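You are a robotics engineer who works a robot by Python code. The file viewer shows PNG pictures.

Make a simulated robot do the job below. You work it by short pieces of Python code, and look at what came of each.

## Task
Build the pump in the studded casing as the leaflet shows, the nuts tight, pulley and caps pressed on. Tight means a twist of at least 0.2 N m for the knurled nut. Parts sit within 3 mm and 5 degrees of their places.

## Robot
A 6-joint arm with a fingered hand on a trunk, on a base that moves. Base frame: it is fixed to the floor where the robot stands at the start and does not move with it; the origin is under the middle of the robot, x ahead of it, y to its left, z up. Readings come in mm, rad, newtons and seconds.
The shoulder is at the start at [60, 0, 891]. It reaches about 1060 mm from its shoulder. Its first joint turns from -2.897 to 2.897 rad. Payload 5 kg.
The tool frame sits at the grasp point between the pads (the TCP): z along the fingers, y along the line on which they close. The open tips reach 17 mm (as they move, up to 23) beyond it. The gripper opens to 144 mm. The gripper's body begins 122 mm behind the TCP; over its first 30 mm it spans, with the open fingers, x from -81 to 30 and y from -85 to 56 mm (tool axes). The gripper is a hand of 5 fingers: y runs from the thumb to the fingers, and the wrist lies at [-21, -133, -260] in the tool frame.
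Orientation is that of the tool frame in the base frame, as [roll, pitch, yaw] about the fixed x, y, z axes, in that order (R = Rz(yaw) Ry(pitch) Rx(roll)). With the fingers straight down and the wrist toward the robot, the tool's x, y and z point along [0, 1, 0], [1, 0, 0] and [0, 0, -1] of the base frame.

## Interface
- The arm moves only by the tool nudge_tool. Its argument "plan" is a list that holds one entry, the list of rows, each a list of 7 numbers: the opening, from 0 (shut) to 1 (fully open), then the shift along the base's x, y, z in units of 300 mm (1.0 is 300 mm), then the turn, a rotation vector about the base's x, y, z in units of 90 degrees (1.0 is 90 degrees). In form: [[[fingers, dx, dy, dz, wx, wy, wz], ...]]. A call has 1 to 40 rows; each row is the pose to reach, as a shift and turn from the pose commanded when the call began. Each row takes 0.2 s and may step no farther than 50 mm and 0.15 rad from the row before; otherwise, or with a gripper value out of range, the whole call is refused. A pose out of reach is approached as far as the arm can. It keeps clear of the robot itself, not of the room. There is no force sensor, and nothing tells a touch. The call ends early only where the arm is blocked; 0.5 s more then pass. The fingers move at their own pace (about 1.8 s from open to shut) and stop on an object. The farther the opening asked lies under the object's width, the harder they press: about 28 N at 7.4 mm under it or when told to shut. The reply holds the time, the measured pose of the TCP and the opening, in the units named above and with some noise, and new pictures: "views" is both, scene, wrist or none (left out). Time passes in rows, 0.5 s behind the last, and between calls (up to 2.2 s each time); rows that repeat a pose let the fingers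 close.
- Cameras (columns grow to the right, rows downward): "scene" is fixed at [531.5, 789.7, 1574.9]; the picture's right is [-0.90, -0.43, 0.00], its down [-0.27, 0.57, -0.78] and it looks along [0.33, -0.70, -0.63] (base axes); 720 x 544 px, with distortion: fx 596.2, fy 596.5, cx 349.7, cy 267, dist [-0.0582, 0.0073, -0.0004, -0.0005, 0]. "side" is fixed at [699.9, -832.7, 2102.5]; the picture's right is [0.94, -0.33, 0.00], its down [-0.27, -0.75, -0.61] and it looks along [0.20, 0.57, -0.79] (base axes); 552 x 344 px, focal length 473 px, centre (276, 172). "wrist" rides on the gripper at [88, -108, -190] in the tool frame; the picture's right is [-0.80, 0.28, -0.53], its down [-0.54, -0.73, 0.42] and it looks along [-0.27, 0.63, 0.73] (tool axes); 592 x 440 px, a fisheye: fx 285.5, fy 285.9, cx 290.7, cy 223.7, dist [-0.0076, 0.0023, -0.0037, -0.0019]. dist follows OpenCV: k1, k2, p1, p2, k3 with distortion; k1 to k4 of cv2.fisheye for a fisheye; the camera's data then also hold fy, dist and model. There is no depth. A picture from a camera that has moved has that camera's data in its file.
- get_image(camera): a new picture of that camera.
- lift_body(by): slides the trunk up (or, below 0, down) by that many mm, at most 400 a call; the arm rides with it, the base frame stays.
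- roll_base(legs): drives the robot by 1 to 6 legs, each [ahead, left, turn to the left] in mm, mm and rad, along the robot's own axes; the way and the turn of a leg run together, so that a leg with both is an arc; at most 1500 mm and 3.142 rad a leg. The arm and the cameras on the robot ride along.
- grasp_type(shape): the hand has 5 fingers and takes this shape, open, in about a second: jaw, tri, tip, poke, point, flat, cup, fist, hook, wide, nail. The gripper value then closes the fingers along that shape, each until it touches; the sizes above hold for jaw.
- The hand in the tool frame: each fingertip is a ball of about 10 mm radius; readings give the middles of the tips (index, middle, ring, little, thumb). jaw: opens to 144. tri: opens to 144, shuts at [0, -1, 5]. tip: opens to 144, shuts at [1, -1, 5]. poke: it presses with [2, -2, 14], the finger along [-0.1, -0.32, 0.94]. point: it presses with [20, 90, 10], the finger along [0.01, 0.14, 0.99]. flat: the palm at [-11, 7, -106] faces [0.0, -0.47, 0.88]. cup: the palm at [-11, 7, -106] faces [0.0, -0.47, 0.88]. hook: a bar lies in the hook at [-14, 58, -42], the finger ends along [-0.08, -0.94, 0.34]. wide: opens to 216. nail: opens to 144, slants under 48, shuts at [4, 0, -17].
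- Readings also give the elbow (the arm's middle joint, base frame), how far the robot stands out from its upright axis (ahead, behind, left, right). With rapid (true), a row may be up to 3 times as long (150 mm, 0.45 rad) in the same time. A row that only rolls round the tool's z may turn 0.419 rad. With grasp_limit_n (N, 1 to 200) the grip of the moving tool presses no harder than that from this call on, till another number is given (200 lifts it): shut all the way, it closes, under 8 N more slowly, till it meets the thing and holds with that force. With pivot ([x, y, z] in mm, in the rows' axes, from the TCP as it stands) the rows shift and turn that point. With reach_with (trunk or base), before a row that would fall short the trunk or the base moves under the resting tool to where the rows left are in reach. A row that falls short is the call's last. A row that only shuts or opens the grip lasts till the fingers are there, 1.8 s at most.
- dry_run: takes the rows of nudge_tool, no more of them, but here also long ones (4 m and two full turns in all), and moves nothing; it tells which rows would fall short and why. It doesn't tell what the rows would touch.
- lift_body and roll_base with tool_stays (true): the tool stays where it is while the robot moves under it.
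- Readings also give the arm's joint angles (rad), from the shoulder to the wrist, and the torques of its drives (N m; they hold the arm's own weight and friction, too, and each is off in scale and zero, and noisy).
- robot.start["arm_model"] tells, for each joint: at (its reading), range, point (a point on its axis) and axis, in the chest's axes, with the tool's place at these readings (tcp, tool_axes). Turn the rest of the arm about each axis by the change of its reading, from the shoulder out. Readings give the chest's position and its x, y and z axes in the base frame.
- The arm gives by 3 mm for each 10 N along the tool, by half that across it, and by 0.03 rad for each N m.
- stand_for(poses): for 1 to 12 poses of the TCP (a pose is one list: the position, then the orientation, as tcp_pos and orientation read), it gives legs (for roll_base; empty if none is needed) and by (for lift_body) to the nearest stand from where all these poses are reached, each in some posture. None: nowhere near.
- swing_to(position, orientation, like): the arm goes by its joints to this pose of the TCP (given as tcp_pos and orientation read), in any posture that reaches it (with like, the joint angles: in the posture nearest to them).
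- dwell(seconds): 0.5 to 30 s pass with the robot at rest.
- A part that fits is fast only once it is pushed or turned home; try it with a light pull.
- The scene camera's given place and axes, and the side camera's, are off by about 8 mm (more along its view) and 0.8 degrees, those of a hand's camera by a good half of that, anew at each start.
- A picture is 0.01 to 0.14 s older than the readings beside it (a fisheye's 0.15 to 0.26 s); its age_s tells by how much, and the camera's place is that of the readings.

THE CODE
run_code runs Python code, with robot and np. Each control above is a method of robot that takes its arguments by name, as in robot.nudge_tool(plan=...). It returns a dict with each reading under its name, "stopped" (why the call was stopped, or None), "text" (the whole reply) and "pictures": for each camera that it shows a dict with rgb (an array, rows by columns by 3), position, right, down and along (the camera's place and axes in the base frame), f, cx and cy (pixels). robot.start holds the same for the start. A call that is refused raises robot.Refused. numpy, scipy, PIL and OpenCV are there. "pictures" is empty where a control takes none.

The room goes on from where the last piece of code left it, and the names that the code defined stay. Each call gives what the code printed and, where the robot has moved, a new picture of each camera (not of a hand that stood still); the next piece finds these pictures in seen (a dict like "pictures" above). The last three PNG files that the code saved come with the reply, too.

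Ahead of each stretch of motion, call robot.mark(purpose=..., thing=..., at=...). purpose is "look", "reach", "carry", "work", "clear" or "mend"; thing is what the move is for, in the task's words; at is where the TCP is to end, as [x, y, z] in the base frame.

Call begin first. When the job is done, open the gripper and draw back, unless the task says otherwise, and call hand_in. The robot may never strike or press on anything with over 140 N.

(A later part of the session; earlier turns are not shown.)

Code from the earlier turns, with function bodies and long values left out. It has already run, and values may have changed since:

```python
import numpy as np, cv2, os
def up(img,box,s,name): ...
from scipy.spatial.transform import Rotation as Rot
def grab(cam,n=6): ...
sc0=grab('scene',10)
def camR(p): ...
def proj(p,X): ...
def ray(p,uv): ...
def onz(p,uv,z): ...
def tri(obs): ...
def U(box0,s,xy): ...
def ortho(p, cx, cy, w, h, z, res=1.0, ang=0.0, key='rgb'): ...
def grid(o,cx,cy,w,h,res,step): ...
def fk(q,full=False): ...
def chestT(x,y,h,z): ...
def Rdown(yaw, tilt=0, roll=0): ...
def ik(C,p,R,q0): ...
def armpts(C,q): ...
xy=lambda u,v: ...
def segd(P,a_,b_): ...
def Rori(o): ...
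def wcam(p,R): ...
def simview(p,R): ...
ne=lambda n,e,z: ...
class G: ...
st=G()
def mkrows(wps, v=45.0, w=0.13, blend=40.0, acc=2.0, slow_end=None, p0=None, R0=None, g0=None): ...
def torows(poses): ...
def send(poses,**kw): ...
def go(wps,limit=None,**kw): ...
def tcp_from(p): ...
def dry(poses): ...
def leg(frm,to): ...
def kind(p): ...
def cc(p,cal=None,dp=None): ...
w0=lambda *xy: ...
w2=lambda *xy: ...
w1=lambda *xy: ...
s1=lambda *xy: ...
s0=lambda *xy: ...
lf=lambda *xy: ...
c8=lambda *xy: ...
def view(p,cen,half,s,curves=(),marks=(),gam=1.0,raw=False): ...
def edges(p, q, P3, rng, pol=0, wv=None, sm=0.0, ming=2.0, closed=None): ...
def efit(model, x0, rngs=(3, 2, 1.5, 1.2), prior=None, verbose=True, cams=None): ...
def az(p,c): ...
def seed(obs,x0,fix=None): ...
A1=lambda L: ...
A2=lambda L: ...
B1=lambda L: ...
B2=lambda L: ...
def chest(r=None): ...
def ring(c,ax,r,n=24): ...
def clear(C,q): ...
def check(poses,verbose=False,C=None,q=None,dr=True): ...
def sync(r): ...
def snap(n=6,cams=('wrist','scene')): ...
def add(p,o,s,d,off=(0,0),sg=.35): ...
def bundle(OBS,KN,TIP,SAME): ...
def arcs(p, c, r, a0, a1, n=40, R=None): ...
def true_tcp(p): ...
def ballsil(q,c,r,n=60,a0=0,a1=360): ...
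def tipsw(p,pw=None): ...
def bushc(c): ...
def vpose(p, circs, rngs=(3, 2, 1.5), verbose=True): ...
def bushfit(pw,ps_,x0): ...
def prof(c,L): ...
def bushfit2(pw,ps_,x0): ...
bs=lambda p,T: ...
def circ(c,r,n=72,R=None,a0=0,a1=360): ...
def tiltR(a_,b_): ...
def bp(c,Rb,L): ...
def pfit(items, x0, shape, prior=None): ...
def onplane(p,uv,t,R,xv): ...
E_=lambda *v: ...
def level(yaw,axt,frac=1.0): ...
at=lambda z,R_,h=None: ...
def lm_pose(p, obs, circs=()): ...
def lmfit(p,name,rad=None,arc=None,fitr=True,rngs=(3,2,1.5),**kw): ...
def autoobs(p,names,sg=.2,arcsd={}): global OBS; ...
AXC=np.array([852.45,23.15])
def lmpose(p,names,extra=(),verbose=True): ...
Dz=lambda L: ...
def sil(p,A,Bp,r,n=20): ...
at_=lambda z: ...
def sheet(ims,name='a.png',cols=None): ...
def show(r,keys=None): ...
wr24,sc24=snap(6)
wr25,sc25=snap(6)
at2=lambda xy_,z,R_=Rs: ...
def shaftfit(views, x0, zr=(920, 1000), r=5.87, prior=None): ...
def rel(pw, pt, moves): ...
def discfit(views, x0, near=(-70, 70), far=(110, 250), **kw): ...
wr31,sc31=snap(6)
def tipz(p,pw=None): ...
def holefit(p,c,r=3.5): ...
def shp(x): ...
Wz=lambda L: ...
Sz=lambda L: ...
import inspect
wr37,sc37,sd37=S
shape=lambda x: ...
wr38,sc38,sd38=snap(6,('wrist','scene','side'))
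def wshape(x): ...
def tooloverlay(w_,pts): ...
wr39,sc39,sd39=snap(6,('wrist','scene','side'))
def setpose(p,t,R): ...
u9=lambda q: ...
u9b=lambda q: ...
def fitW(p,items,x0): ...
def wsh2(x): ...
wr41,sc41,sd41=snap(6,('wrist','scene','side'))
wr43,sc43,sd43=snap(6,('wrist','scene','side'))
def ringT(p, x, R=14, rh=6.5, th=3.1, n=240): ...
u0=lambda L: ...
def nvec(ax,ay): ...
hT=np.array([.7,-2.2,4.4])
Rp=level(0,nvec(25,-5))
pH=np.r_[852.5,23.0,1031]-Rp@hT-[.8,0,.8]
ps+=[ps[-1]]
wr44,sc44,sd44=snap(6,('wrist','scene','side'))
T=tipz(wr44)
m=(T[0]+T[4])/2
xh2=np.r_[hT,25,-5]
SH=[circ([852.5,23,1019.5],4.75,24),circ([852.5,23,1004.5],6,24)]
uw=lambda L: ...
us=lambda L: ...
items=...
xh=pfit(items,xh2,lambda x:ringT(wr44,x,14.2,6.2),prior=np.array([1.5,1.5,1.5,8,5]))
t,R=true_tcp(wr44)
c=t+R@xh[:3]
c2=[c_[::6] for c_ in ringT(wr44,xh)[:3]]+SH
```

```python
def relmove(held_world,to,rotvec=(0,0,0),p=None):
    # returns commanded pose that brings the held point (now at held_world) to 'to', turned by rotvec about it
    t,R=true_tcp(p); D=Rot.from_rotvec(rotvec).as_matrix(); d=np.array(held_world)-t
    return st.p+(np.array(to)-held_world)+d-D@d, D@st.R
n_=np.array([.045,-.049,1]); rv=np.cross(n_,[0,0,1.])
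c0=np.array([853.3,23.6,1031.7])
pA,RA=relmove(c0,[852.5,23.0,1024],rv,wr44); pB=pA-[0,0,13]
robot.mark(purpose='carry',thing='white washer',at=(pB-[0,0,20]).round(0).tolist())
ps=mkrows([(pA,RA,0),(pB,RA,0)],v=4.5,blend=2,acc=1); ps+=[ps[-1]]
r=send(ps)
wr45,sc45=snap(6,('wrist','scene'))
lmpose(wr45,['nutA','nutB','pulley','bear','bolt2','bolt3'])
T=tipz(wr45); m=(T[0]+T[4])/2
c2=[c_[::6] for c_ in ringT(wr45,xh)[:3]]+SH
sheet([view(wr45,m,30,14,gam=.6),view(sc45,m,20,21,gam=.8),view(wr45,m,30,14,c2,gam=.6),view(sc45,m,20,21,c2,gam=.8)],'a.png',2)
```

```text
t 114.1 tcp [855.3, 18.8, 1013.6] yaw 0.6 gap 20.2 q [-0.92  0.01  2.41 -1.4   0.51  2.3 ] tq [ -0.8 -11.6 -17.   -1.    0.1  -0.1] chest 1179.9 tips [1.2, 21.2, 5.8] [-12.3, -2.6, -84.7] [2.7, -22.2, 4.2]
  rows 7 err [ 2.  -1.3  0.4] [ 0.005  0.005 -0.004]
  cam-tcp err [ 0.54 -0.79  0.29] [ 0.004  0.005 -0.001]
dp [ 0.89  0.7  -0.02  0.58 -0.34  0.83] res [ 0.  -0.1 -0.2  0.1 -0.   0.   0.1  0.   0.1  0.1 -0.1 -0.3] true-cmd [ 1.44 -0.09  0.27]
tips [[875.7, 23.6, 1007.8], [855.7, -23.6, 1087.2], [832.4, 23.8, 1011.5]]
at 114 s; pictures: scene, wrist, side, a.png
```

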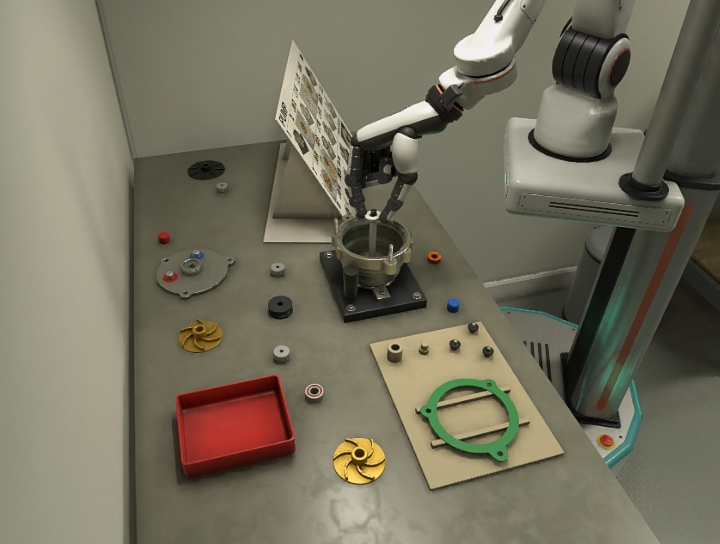

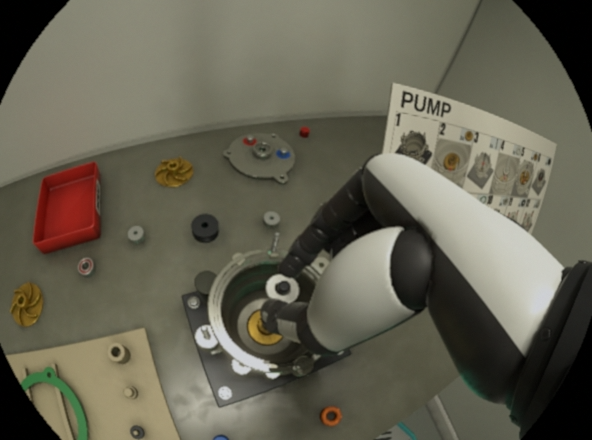

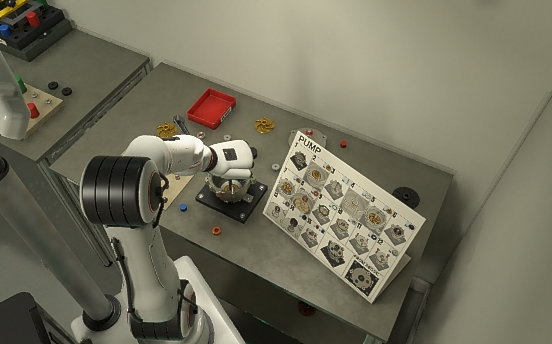

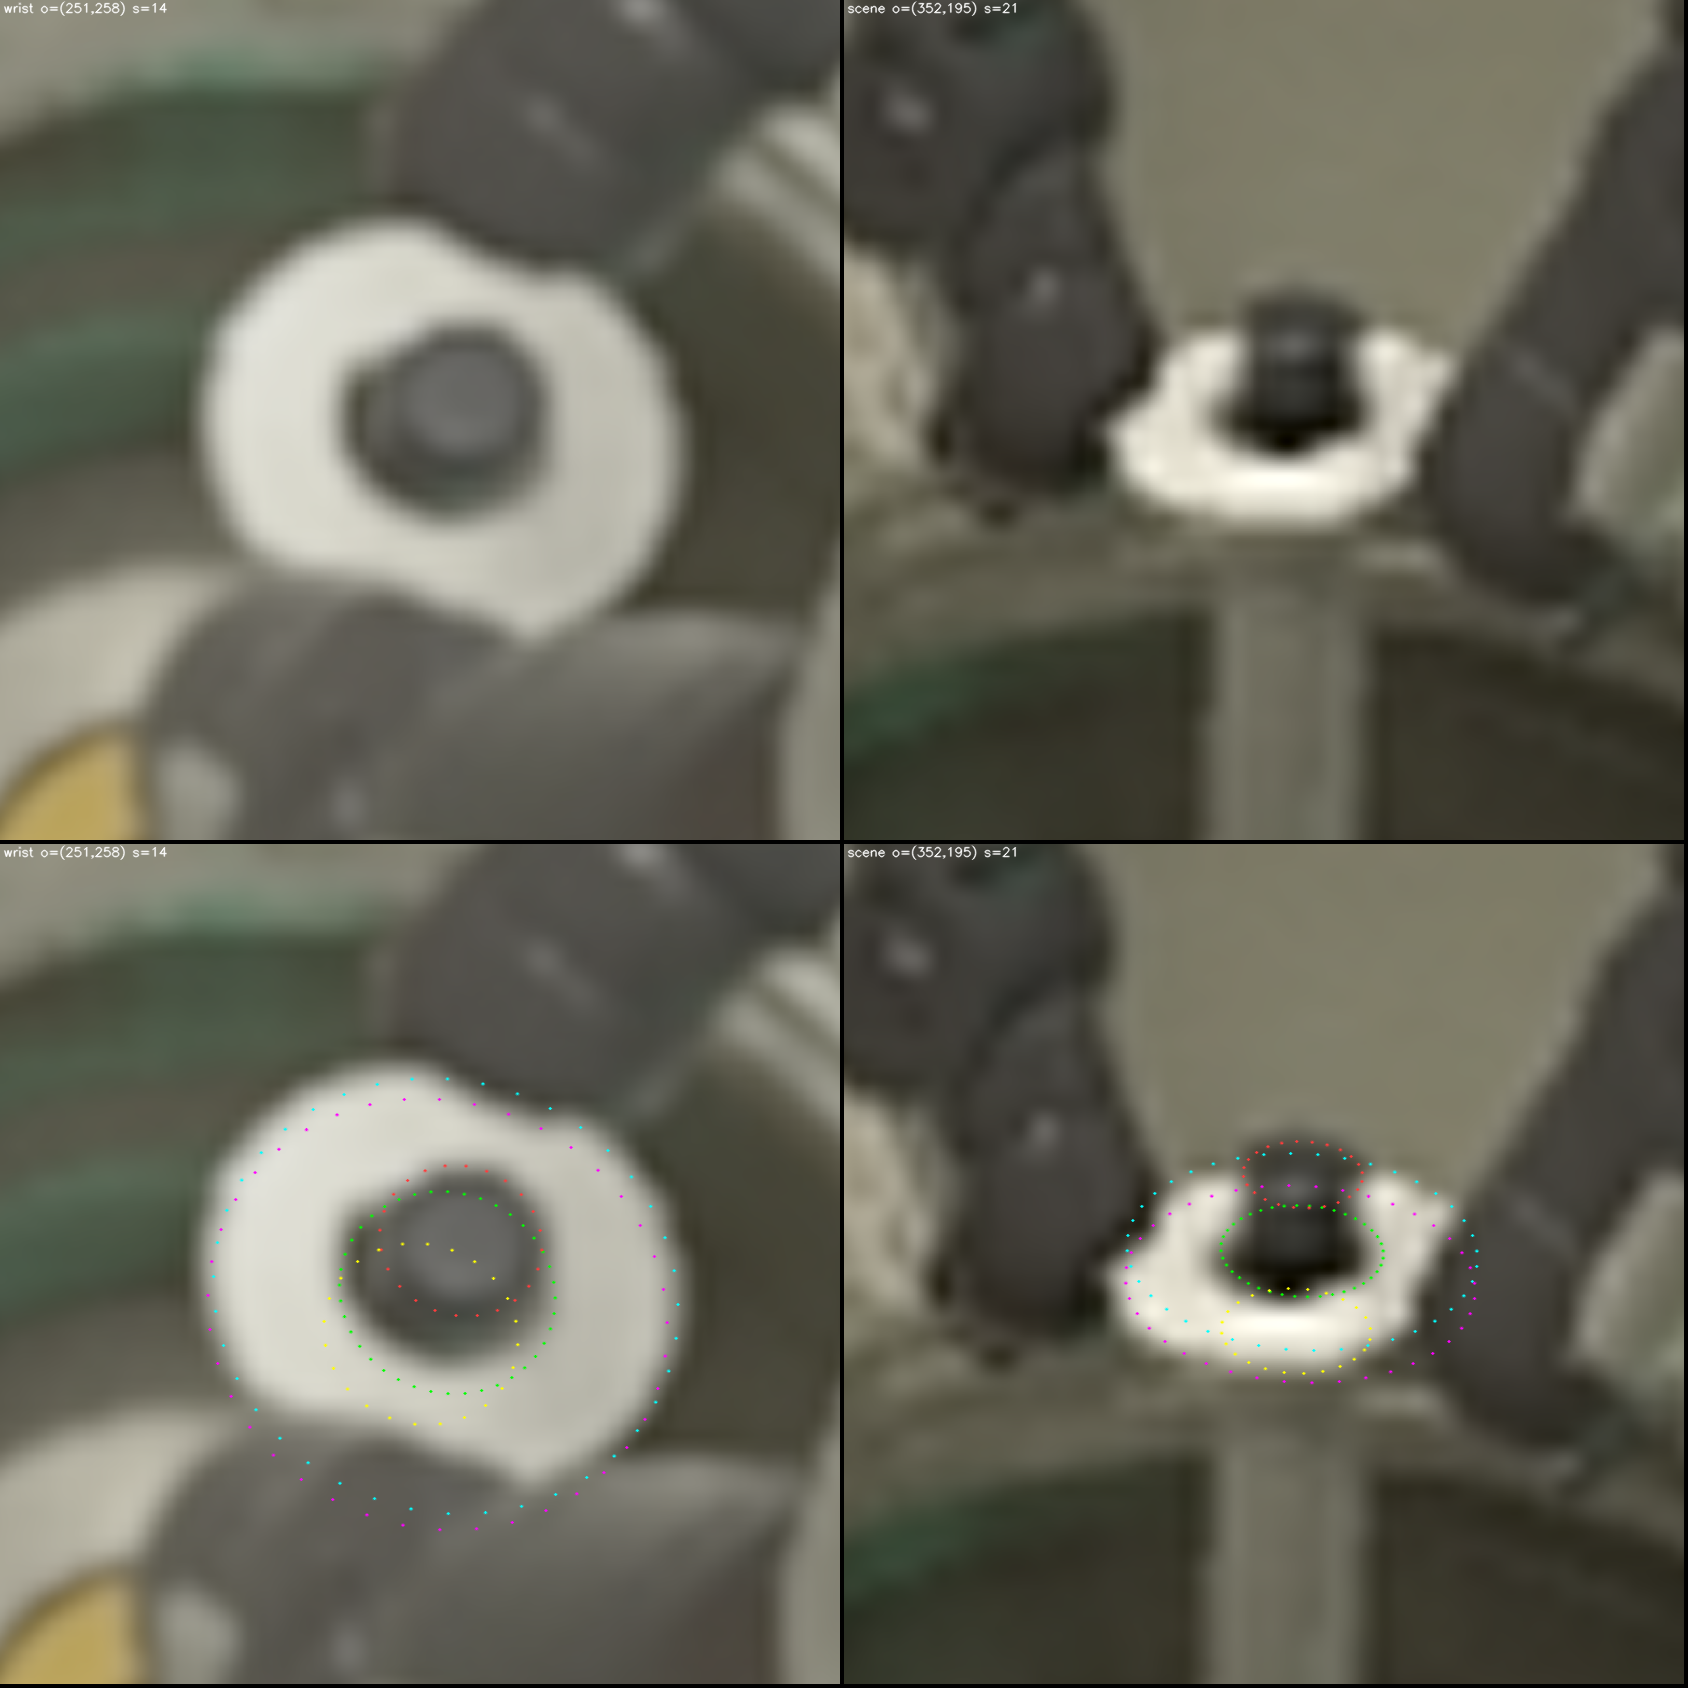

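```python
pC=st.p+[-1.0,-.2,-1.5]; pD=pC-[0,0,17]
ps=mkrows([(pC,None,0),(pD,None,0)],v=3.5,blend=.5,acc=1)
r=send(ps)
wr46,sc46=snap(4,('wrist','scene'))
T=tipz(wr46); m=(T[0]+T[4])/2
c2=[c_[::6] for c_ in ringT(wr46,xh)[:3]]+SH
sheet([view(wr46,m,30,14,c2,gam=.6),view(sc46,m,20,21,c2,gam=.8)],'a.png',2)
```

```text
t 115.8 tcp [852.6, 19.5, 995.7] yaw 0.6 gap 22.2 q [-0.92  0.05  2.42 -1.51  0.5   2.42] tq [  0.2 -11.9 -16.4  -0.9   0.3  -0.1] chest 1179.9 tips [1.2, 21.2, 5.8] [-12.3, -2.6, -84.7] [0.5, -22.7, 3.0]
  rows 7 err [ 0.3 -0.4  1. ] [ 0.005  0.005 -0.004]
  cam-tcp err [-0.21 -0.74  0.31] [ 0.004  0.005 -0.002]
tips [[873.0, 22.7, 989.3], [852.9, -24.5, 1068.7], [829.3, 20.5, 993.4]]
at 116 s; pictures: scene, wrist, side, a.png
```

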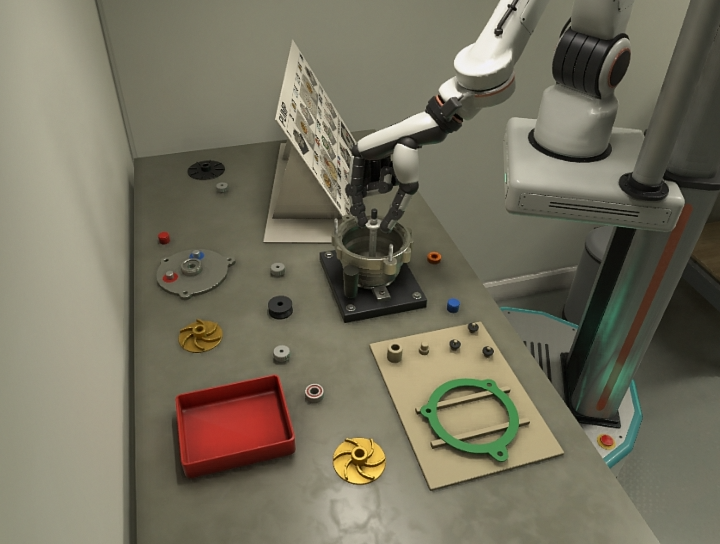

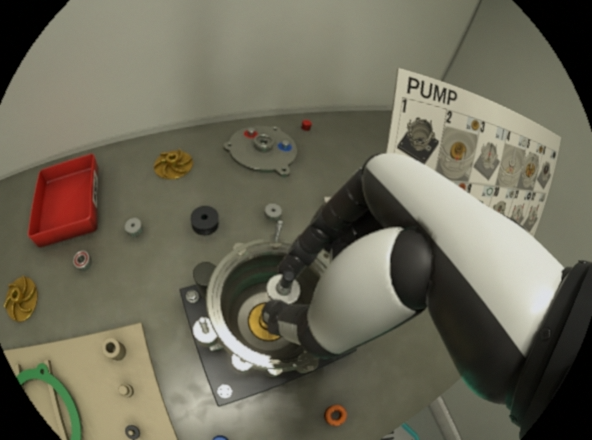

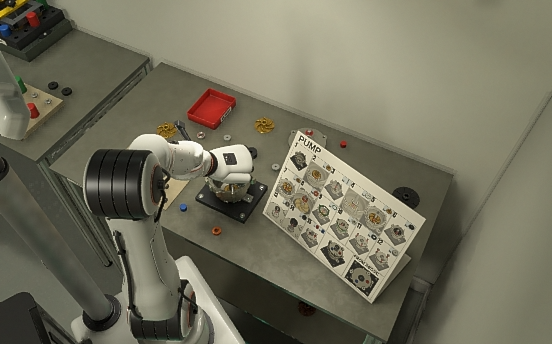

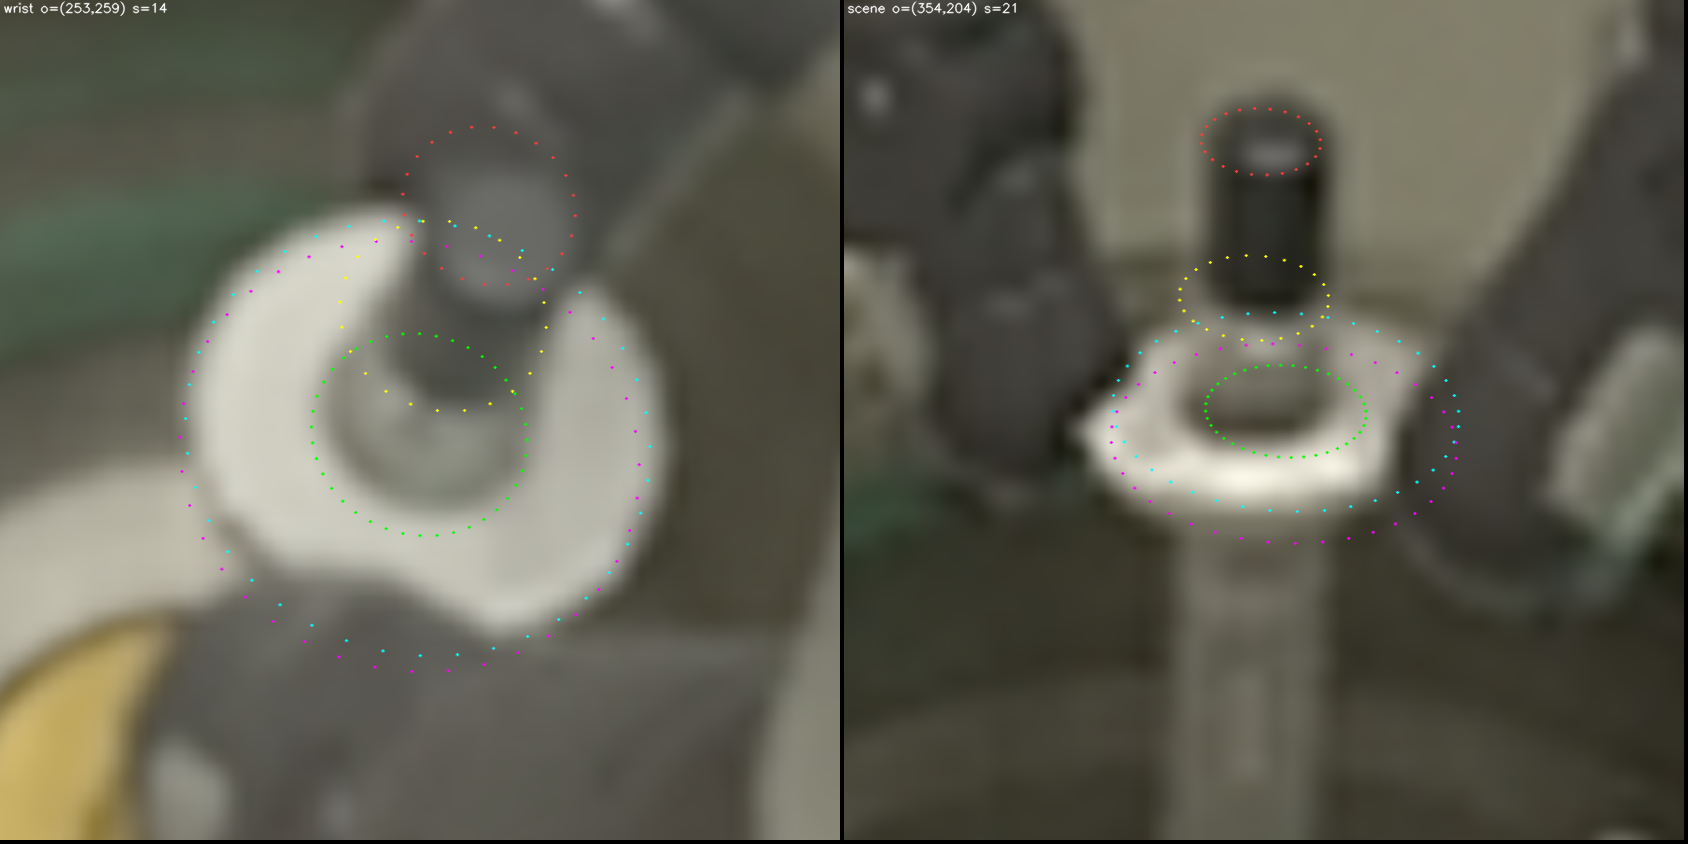

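```python
I1=np.array([713.5,368.3]); 
ims=[]
for p in (wr24,wr25,wr31,wr37,wr38,wr39,wr41,wr43,sc0):
    q=cc(p); uv=proj(q,circ([*I1,865],38)); h=(uv.max(0)-uv.min(0)).max()/2+3
    ims.append(view(p,[*I1,868],h,300/h,gam=.85))
sheet(ims,'a.png',3)
```

```text
at 116 s; pictures: a.png
```

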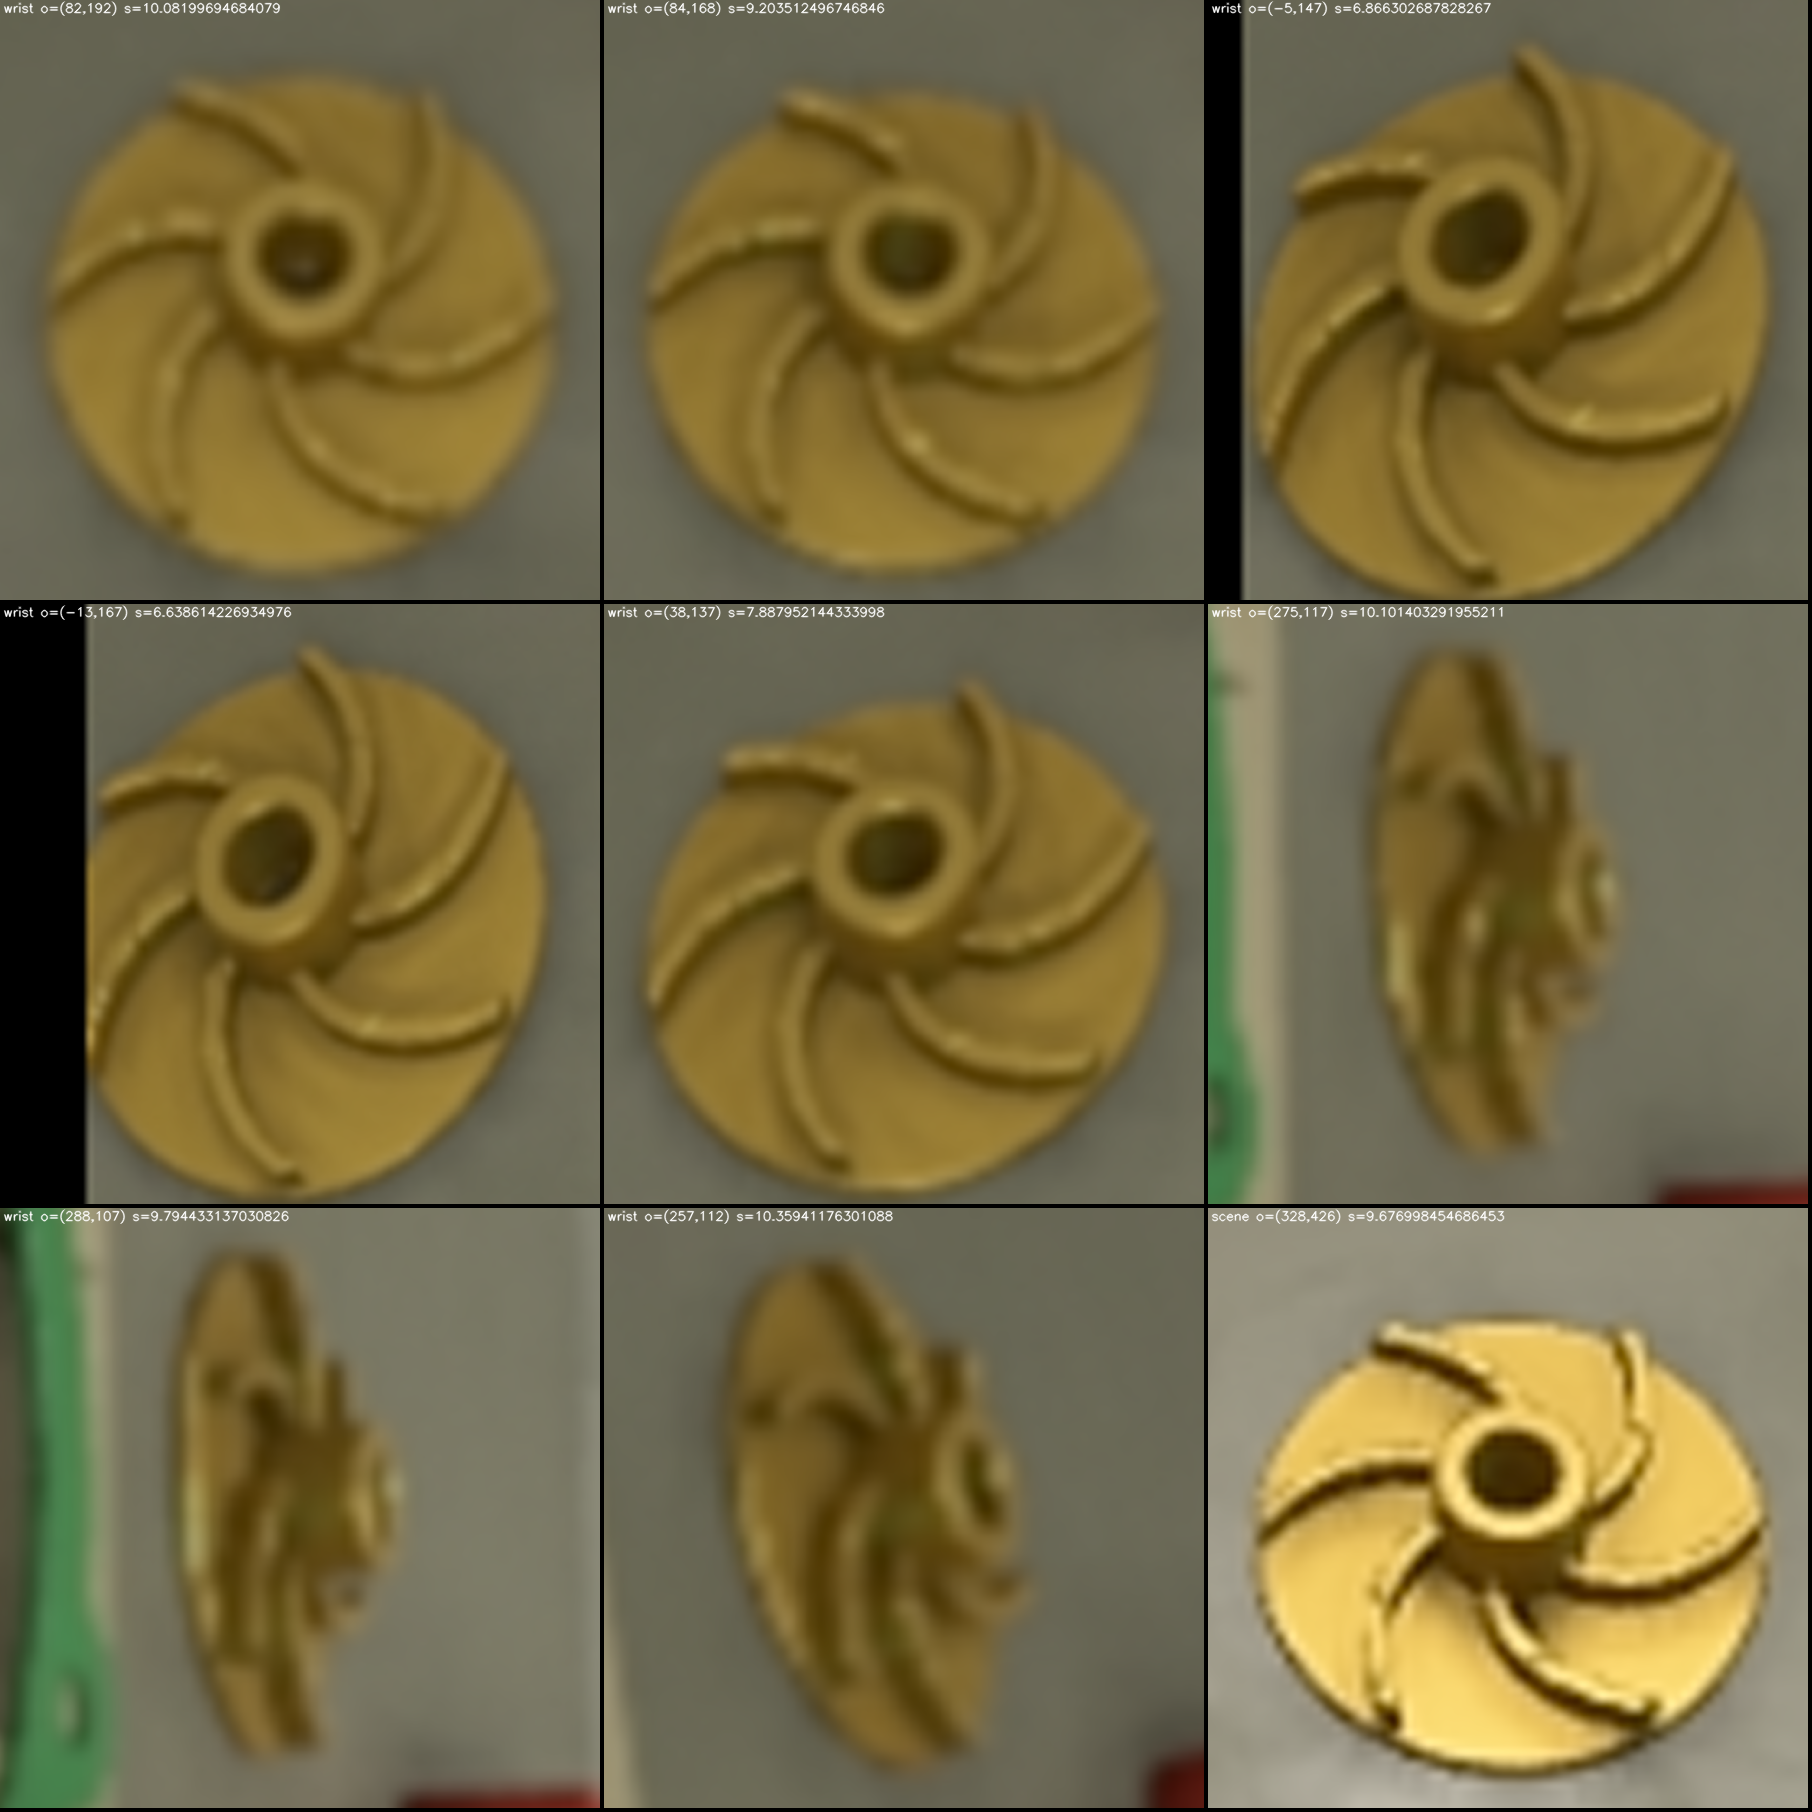

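```python
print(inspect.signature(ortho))
def orth(p,c,z,half,s,gam=.85,curves=()):
    q=cc(p); n=int(2*half*s); g=(np.arange(n)+.5)/s-half
    X=np.stack([c[0]+g[None,:]+0*g[:,None],c[1]-g[:,None]+0*g[None,:],np.full((n,n),z)],-1).reshape(-1,3)
    uv=proj(q,X).reshape(n,n,2).astype(np.float32)
    im=cv2.remap(p.get('f32',p['rgb'].astype(np.float32)),uv[...,0],uv[...,1],cv2.INTER_CUBIC); im=(255*np.clip(im/255,0,1)**gam).astype(np.uint8).copy()
    cols=[(0,255,255),(255,0,255),(0,255,0),(255,60,60),(255,255,0),(90,130,255)]
    for i,cv in enumerate(curves):
        for P in np.atleast_2d(cv): cv2.circle(im,(int(((P[0]-c[0]+half)*s-.5)*16),int(((c[1]-P[1]+half)*s-.5)*16)),16,cols[i%6],-1,cv2.LINE_AA,4)
    cv2.putText(im,f'{kind(p)} z={z} c=({c[0]:.1f},{c[1]:.1f}) s={s} h={half}',(3,12),0,.42,(255,255,255),1,cv2.LINE_AA); return im
for p in (wr24,wr25,wr31,wr38):
    print(p.get('dp'))
ims=[]
for z in (866,868,870):
    for p in (wr25,wr38,sc0):
        ims.append(orth(p,I1,z,40,7.5,curves=[circ([*I1,z],r_,36) for r_ in (11,20,36)]))
sheet(ims,'a.png',3)
```

```text
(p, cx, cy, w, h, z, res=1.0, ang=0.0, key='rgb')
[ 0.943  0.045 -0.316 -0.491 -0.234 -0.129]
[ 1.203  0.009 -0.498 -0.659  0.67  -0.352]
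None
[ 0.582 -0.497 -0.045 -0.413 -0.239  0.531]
at 116 s; pictures: a.png
```

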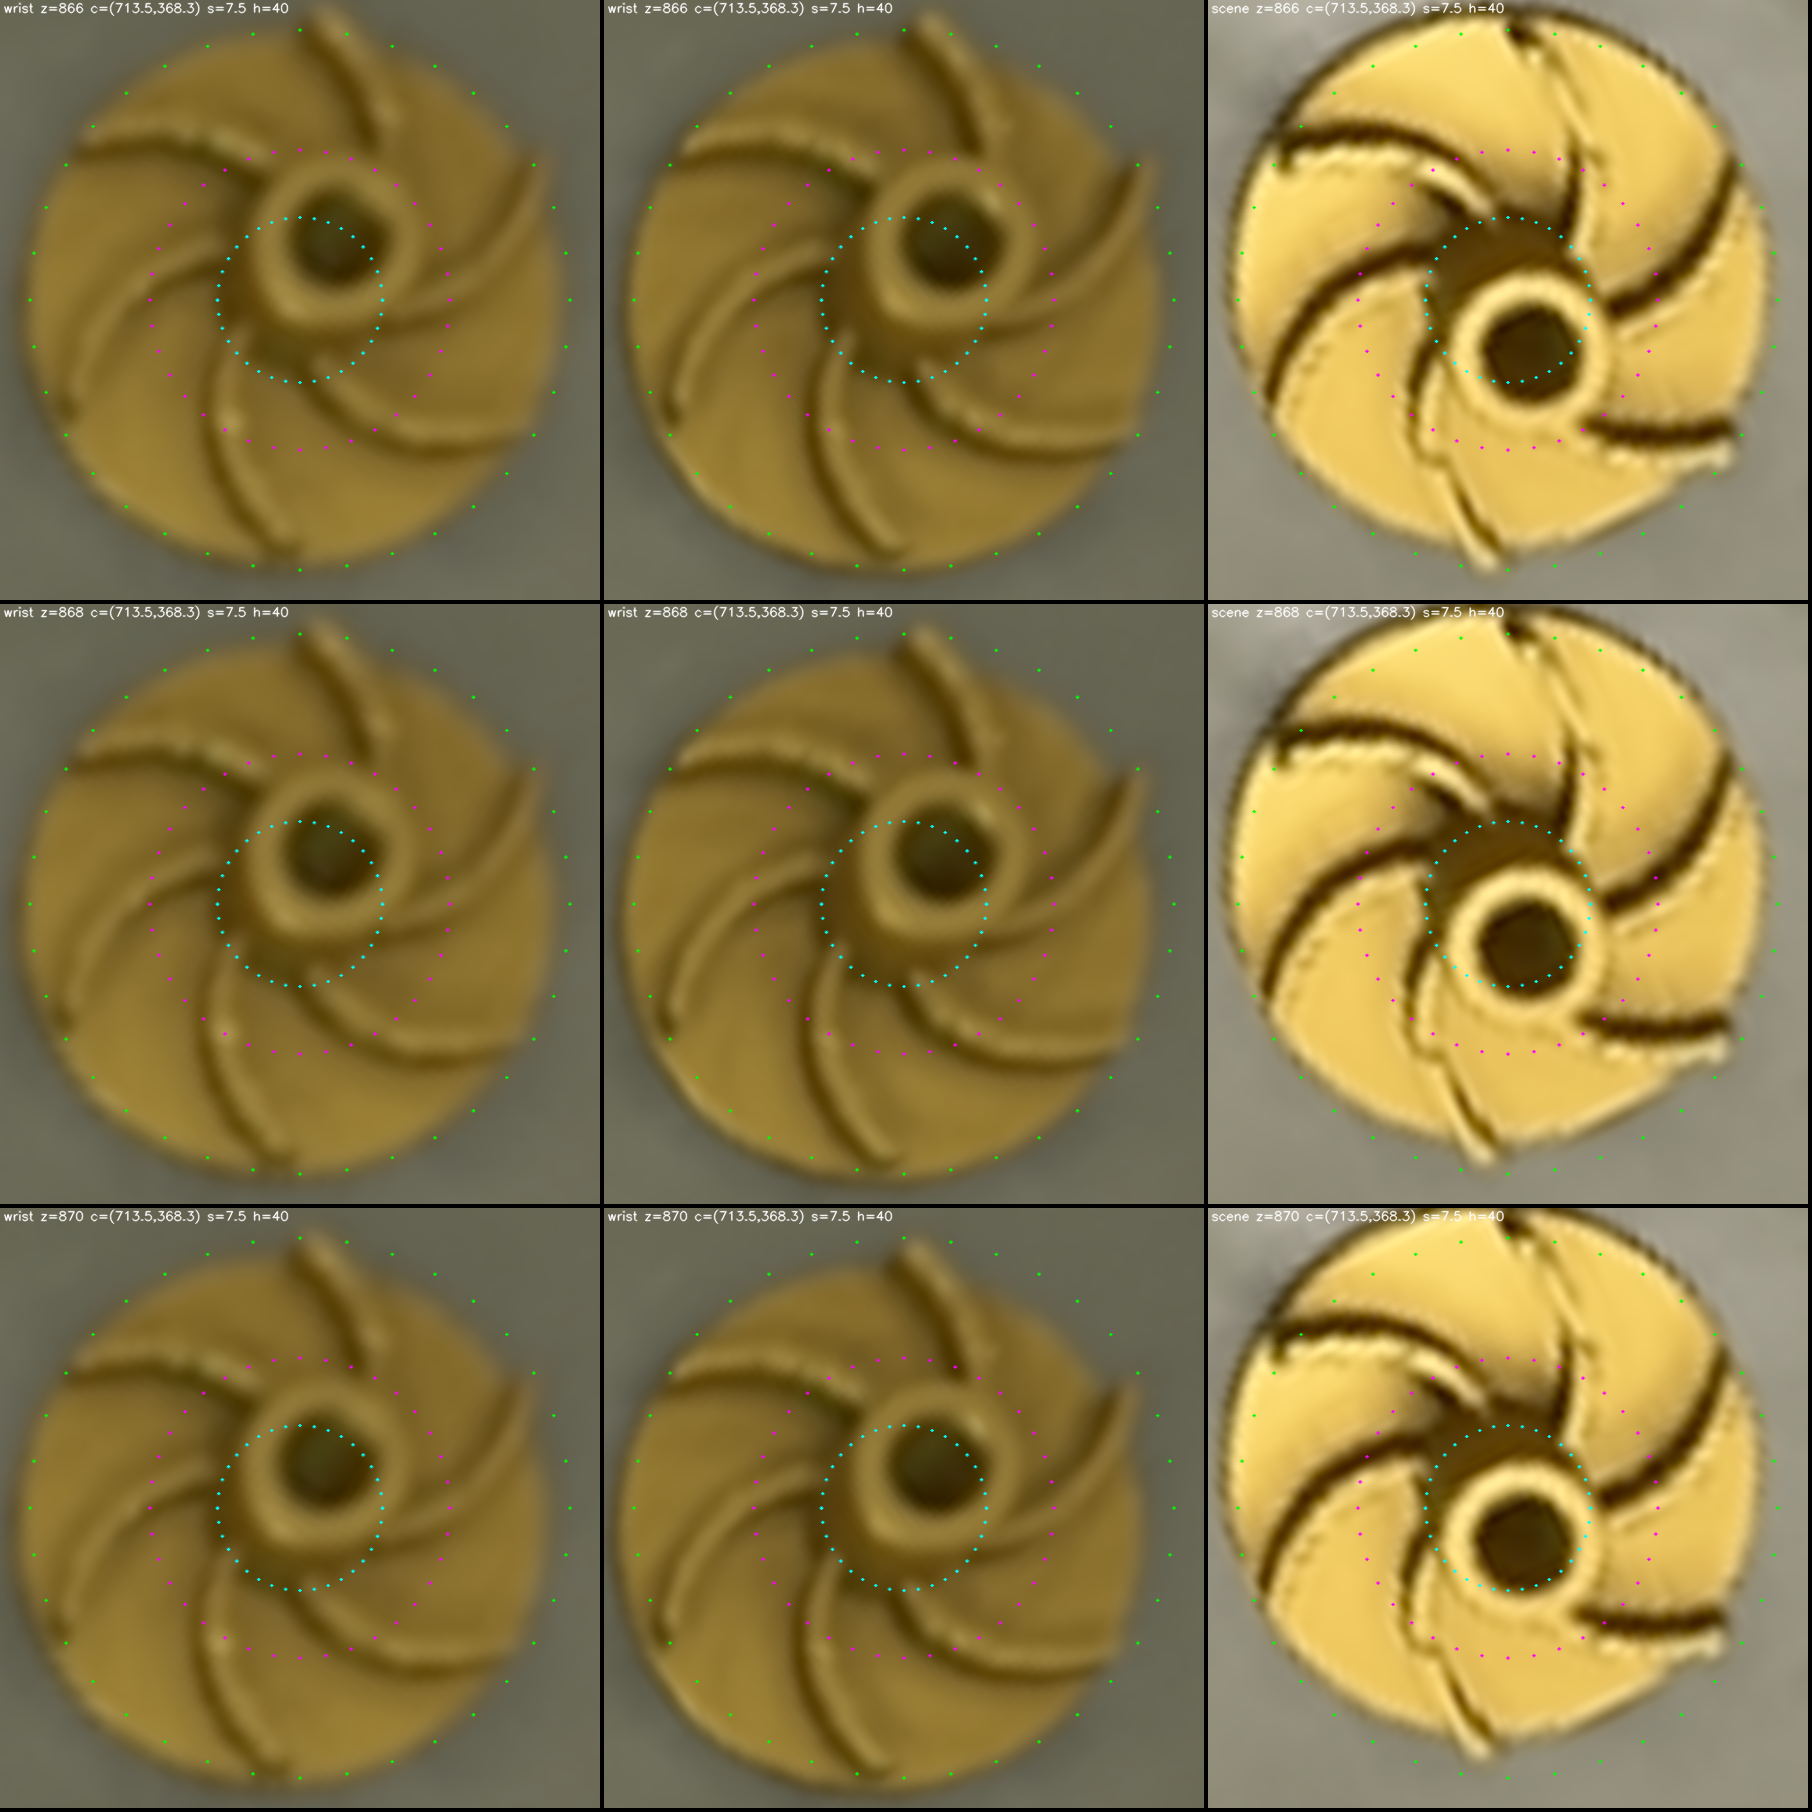

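```python
p0=st.p.copy(); R0=st.R.copy()
robot.mark(purpose='clear',thing='white washer',at=[835,50,1045])
ps=[(p0+[.6,0,0],R0,36),(p0+[.6,0,0],R0,44)]+mkrows([(p0+[0,0,38],R0,44),([835,50,1045],Rdown(5,0,12),40)],v=25,blend=14,p0=p0+[.6,0,0],g0=44)
r=send(ps,grasp_limit_n=12)
wr47,sc47,sd47=snap(6,('wrist','scene','side'))
lmpose(wr47,['nutA','nutB','pulley','bear','bolt2','bolt3'])
cv=[circ([*AXC,899],14,36),circ([*AXC,886.8],23,36)]
sheet([view(wr47,[*AXC,900],45,10,gam=.8),view(sd47,[*AXC,920],25,18,cv,gam=.8)],'a.png',2)
```

```text
t 118.8 tcp [836.2, 51.0, 1045.1] yaw 4.6 gap 41.2 q [-1.03  0.06  2.22 -1.16  0.78  1.8 ] tq [ -1.1 -12.3 -19.2  -1.4  -0.3  -0.1] chest 1179.9 tips [0.1, 30.5, 5.1] [-11.2, -4.9, -66.5] [0.5, -30.1, 4.3]
  rows 7 err [1.2 1.  0.1] [-0.001  0.004 -0.007]
  cam-tcp err [ 0.57 -0.05 -0.82] [-0.    -0.    -0.004]
dp [ 0.6   0.85 -0.12  1.23 -0.33  0.78] res [-0.  -0.  -0.2  0.1 -0.1 -0.1  0.1 -0.   0.   0.   0.1 -0. ] true-cmd [ 1.17  0.79 -0.94]
at 119 s; pictures: scene, wrist, side, a.png
```

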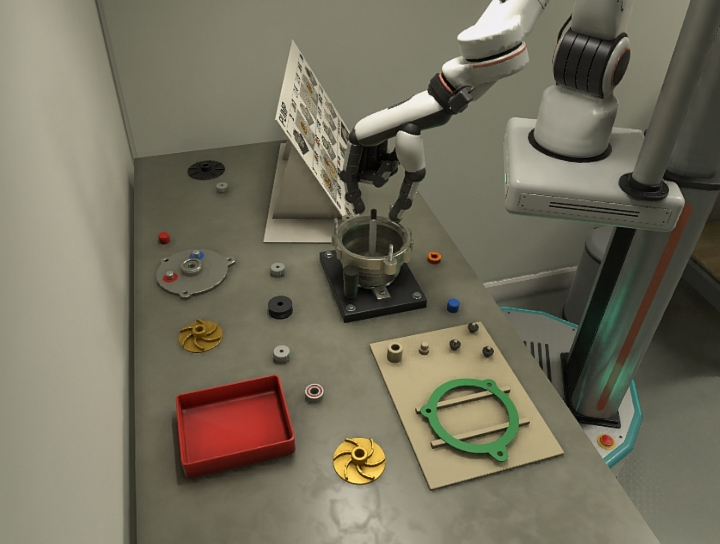

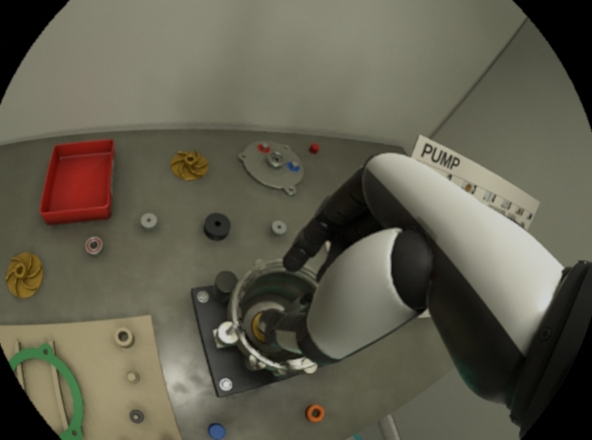

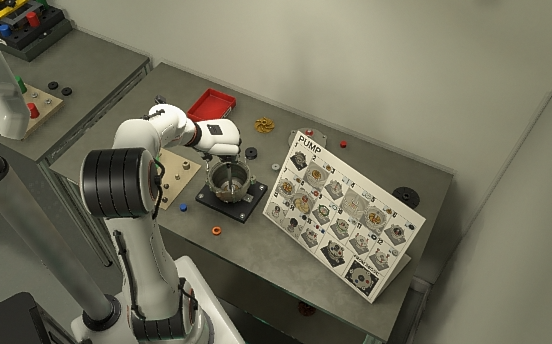

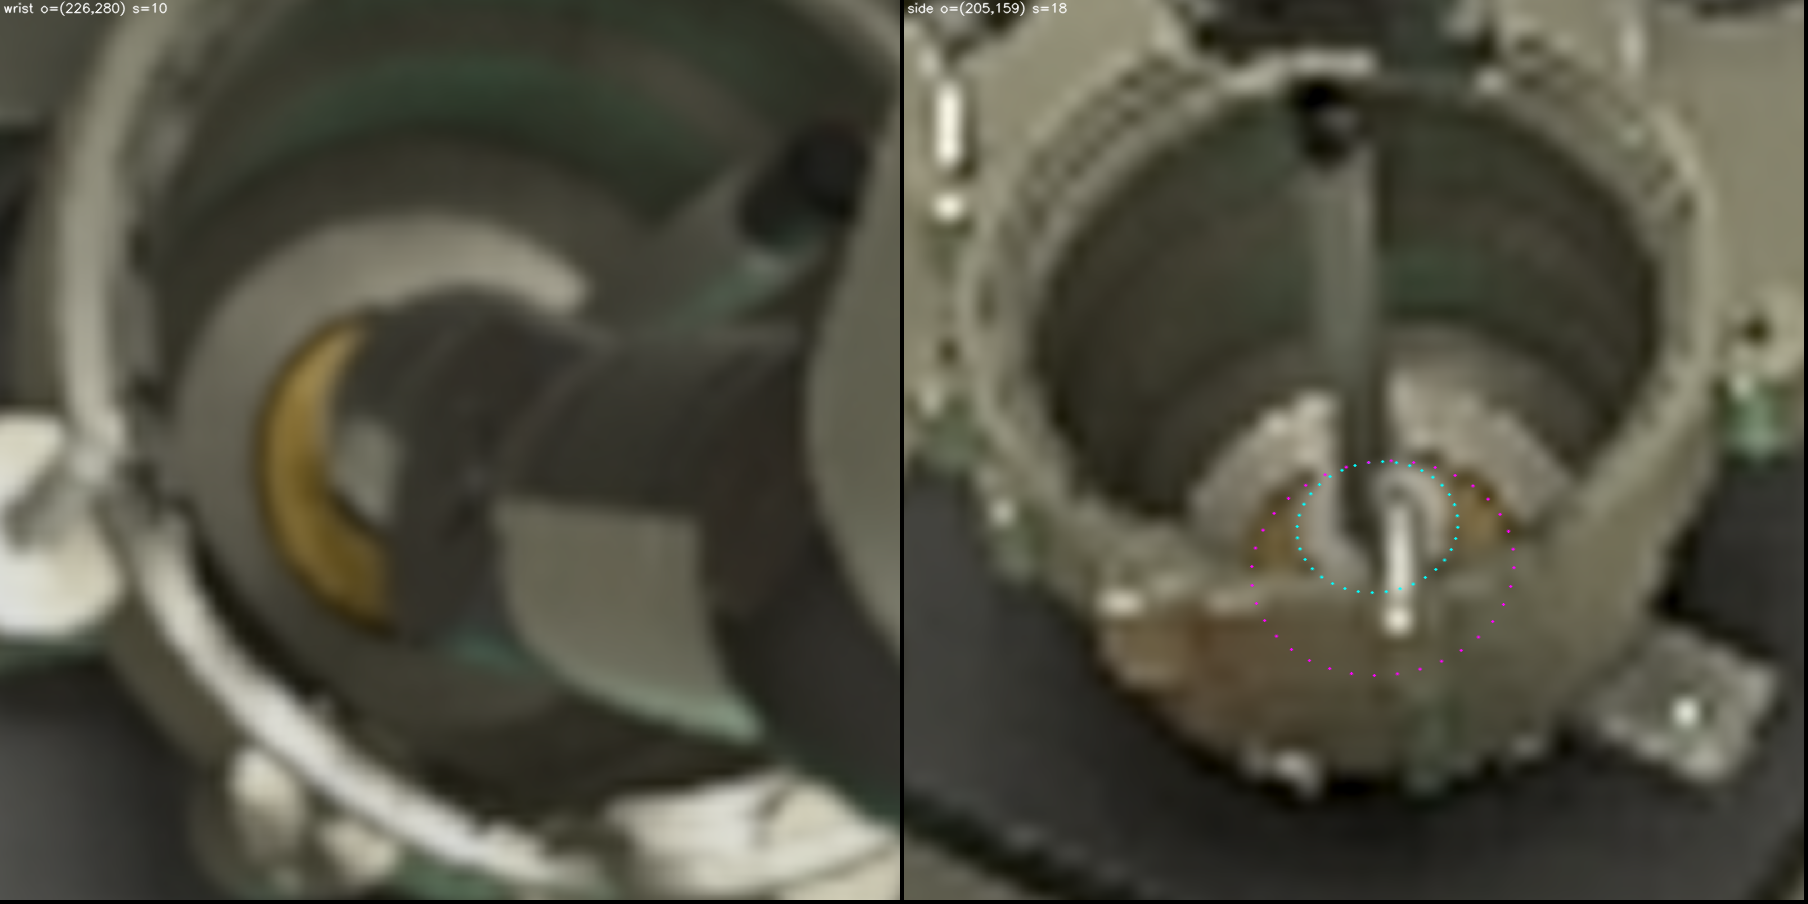

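```python
Ri=Rdown(31,-1.9); I1=np.array([713.6,368.3])
tgI=np.r_[I1,877.4]-Ri@[.4,-.4,4.8]-[.8,.2,.9]
hv=tgI+[0,0,17]
ps=mkrows([([745,280,1010],Rdown(25,-1.5,2),30),(hv+[0,0,25],Ri,27),(hv,Ri,27)],v=45,blend=[80,25],slow_end=(5,10)); ps+=[ps[-1]]
q=check(ps+[(tgI,Ri,27)])
robot.mark(purpose='reach',thing='impeller',at=tgI.round(0).tolist())
r=send(ps)
wr48,sc48=snap(6,('wrist','scene'))
T=tipz(wr48)
cv=[circ([*I1,879.6],10.7,36),circ([*I1,879.6],6.5,24),circ([*I1,863.5],36,72)]
sheet([view(wr48,[*I1,879],60,8,cv,marks=[T[0],T[4]],gam=.8),view(sc48,[*I1,885],40,12,cv,marks=[T[0],T[4]],gam=.8)],'a.png',2)
```

```text
n 15 min clear [283 126 222] max dq 0.14 min|q6| 0.78 q end [-1.31  1.05  0.    1.07 -1.08  0.95  1.31]
every row is in reach
t 121.9 tcp [713.0, 366.8, 898.4] yaw 30.8 gap 28.0 q [-1.31  1.02  1.09 -1.08  0.96  1.29] tq [ -0.3 -25.8 -19.5  -1.6  -0.5   0. ] chest 1180.6 tips [1.2, 23.7, 6.2] [-11.2, -4.9, -66.5] [0.2, -24.8, 5.1]
  rows 14 err [-0.2 -1.1  0.1] [-0.001 -0.    -0.004]
  cam-tcp err [ 0.74 -1.81  0.74] [-0.001  0.002  0.001]
tips [[733.8, 379.4, 893.6], [713.8, 352.9, 965.4], [692.8, 353.5, 893.2]]
scaled 0.9854771784232366
at 122 s; pictures: scene, wrist, side, a.png
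```

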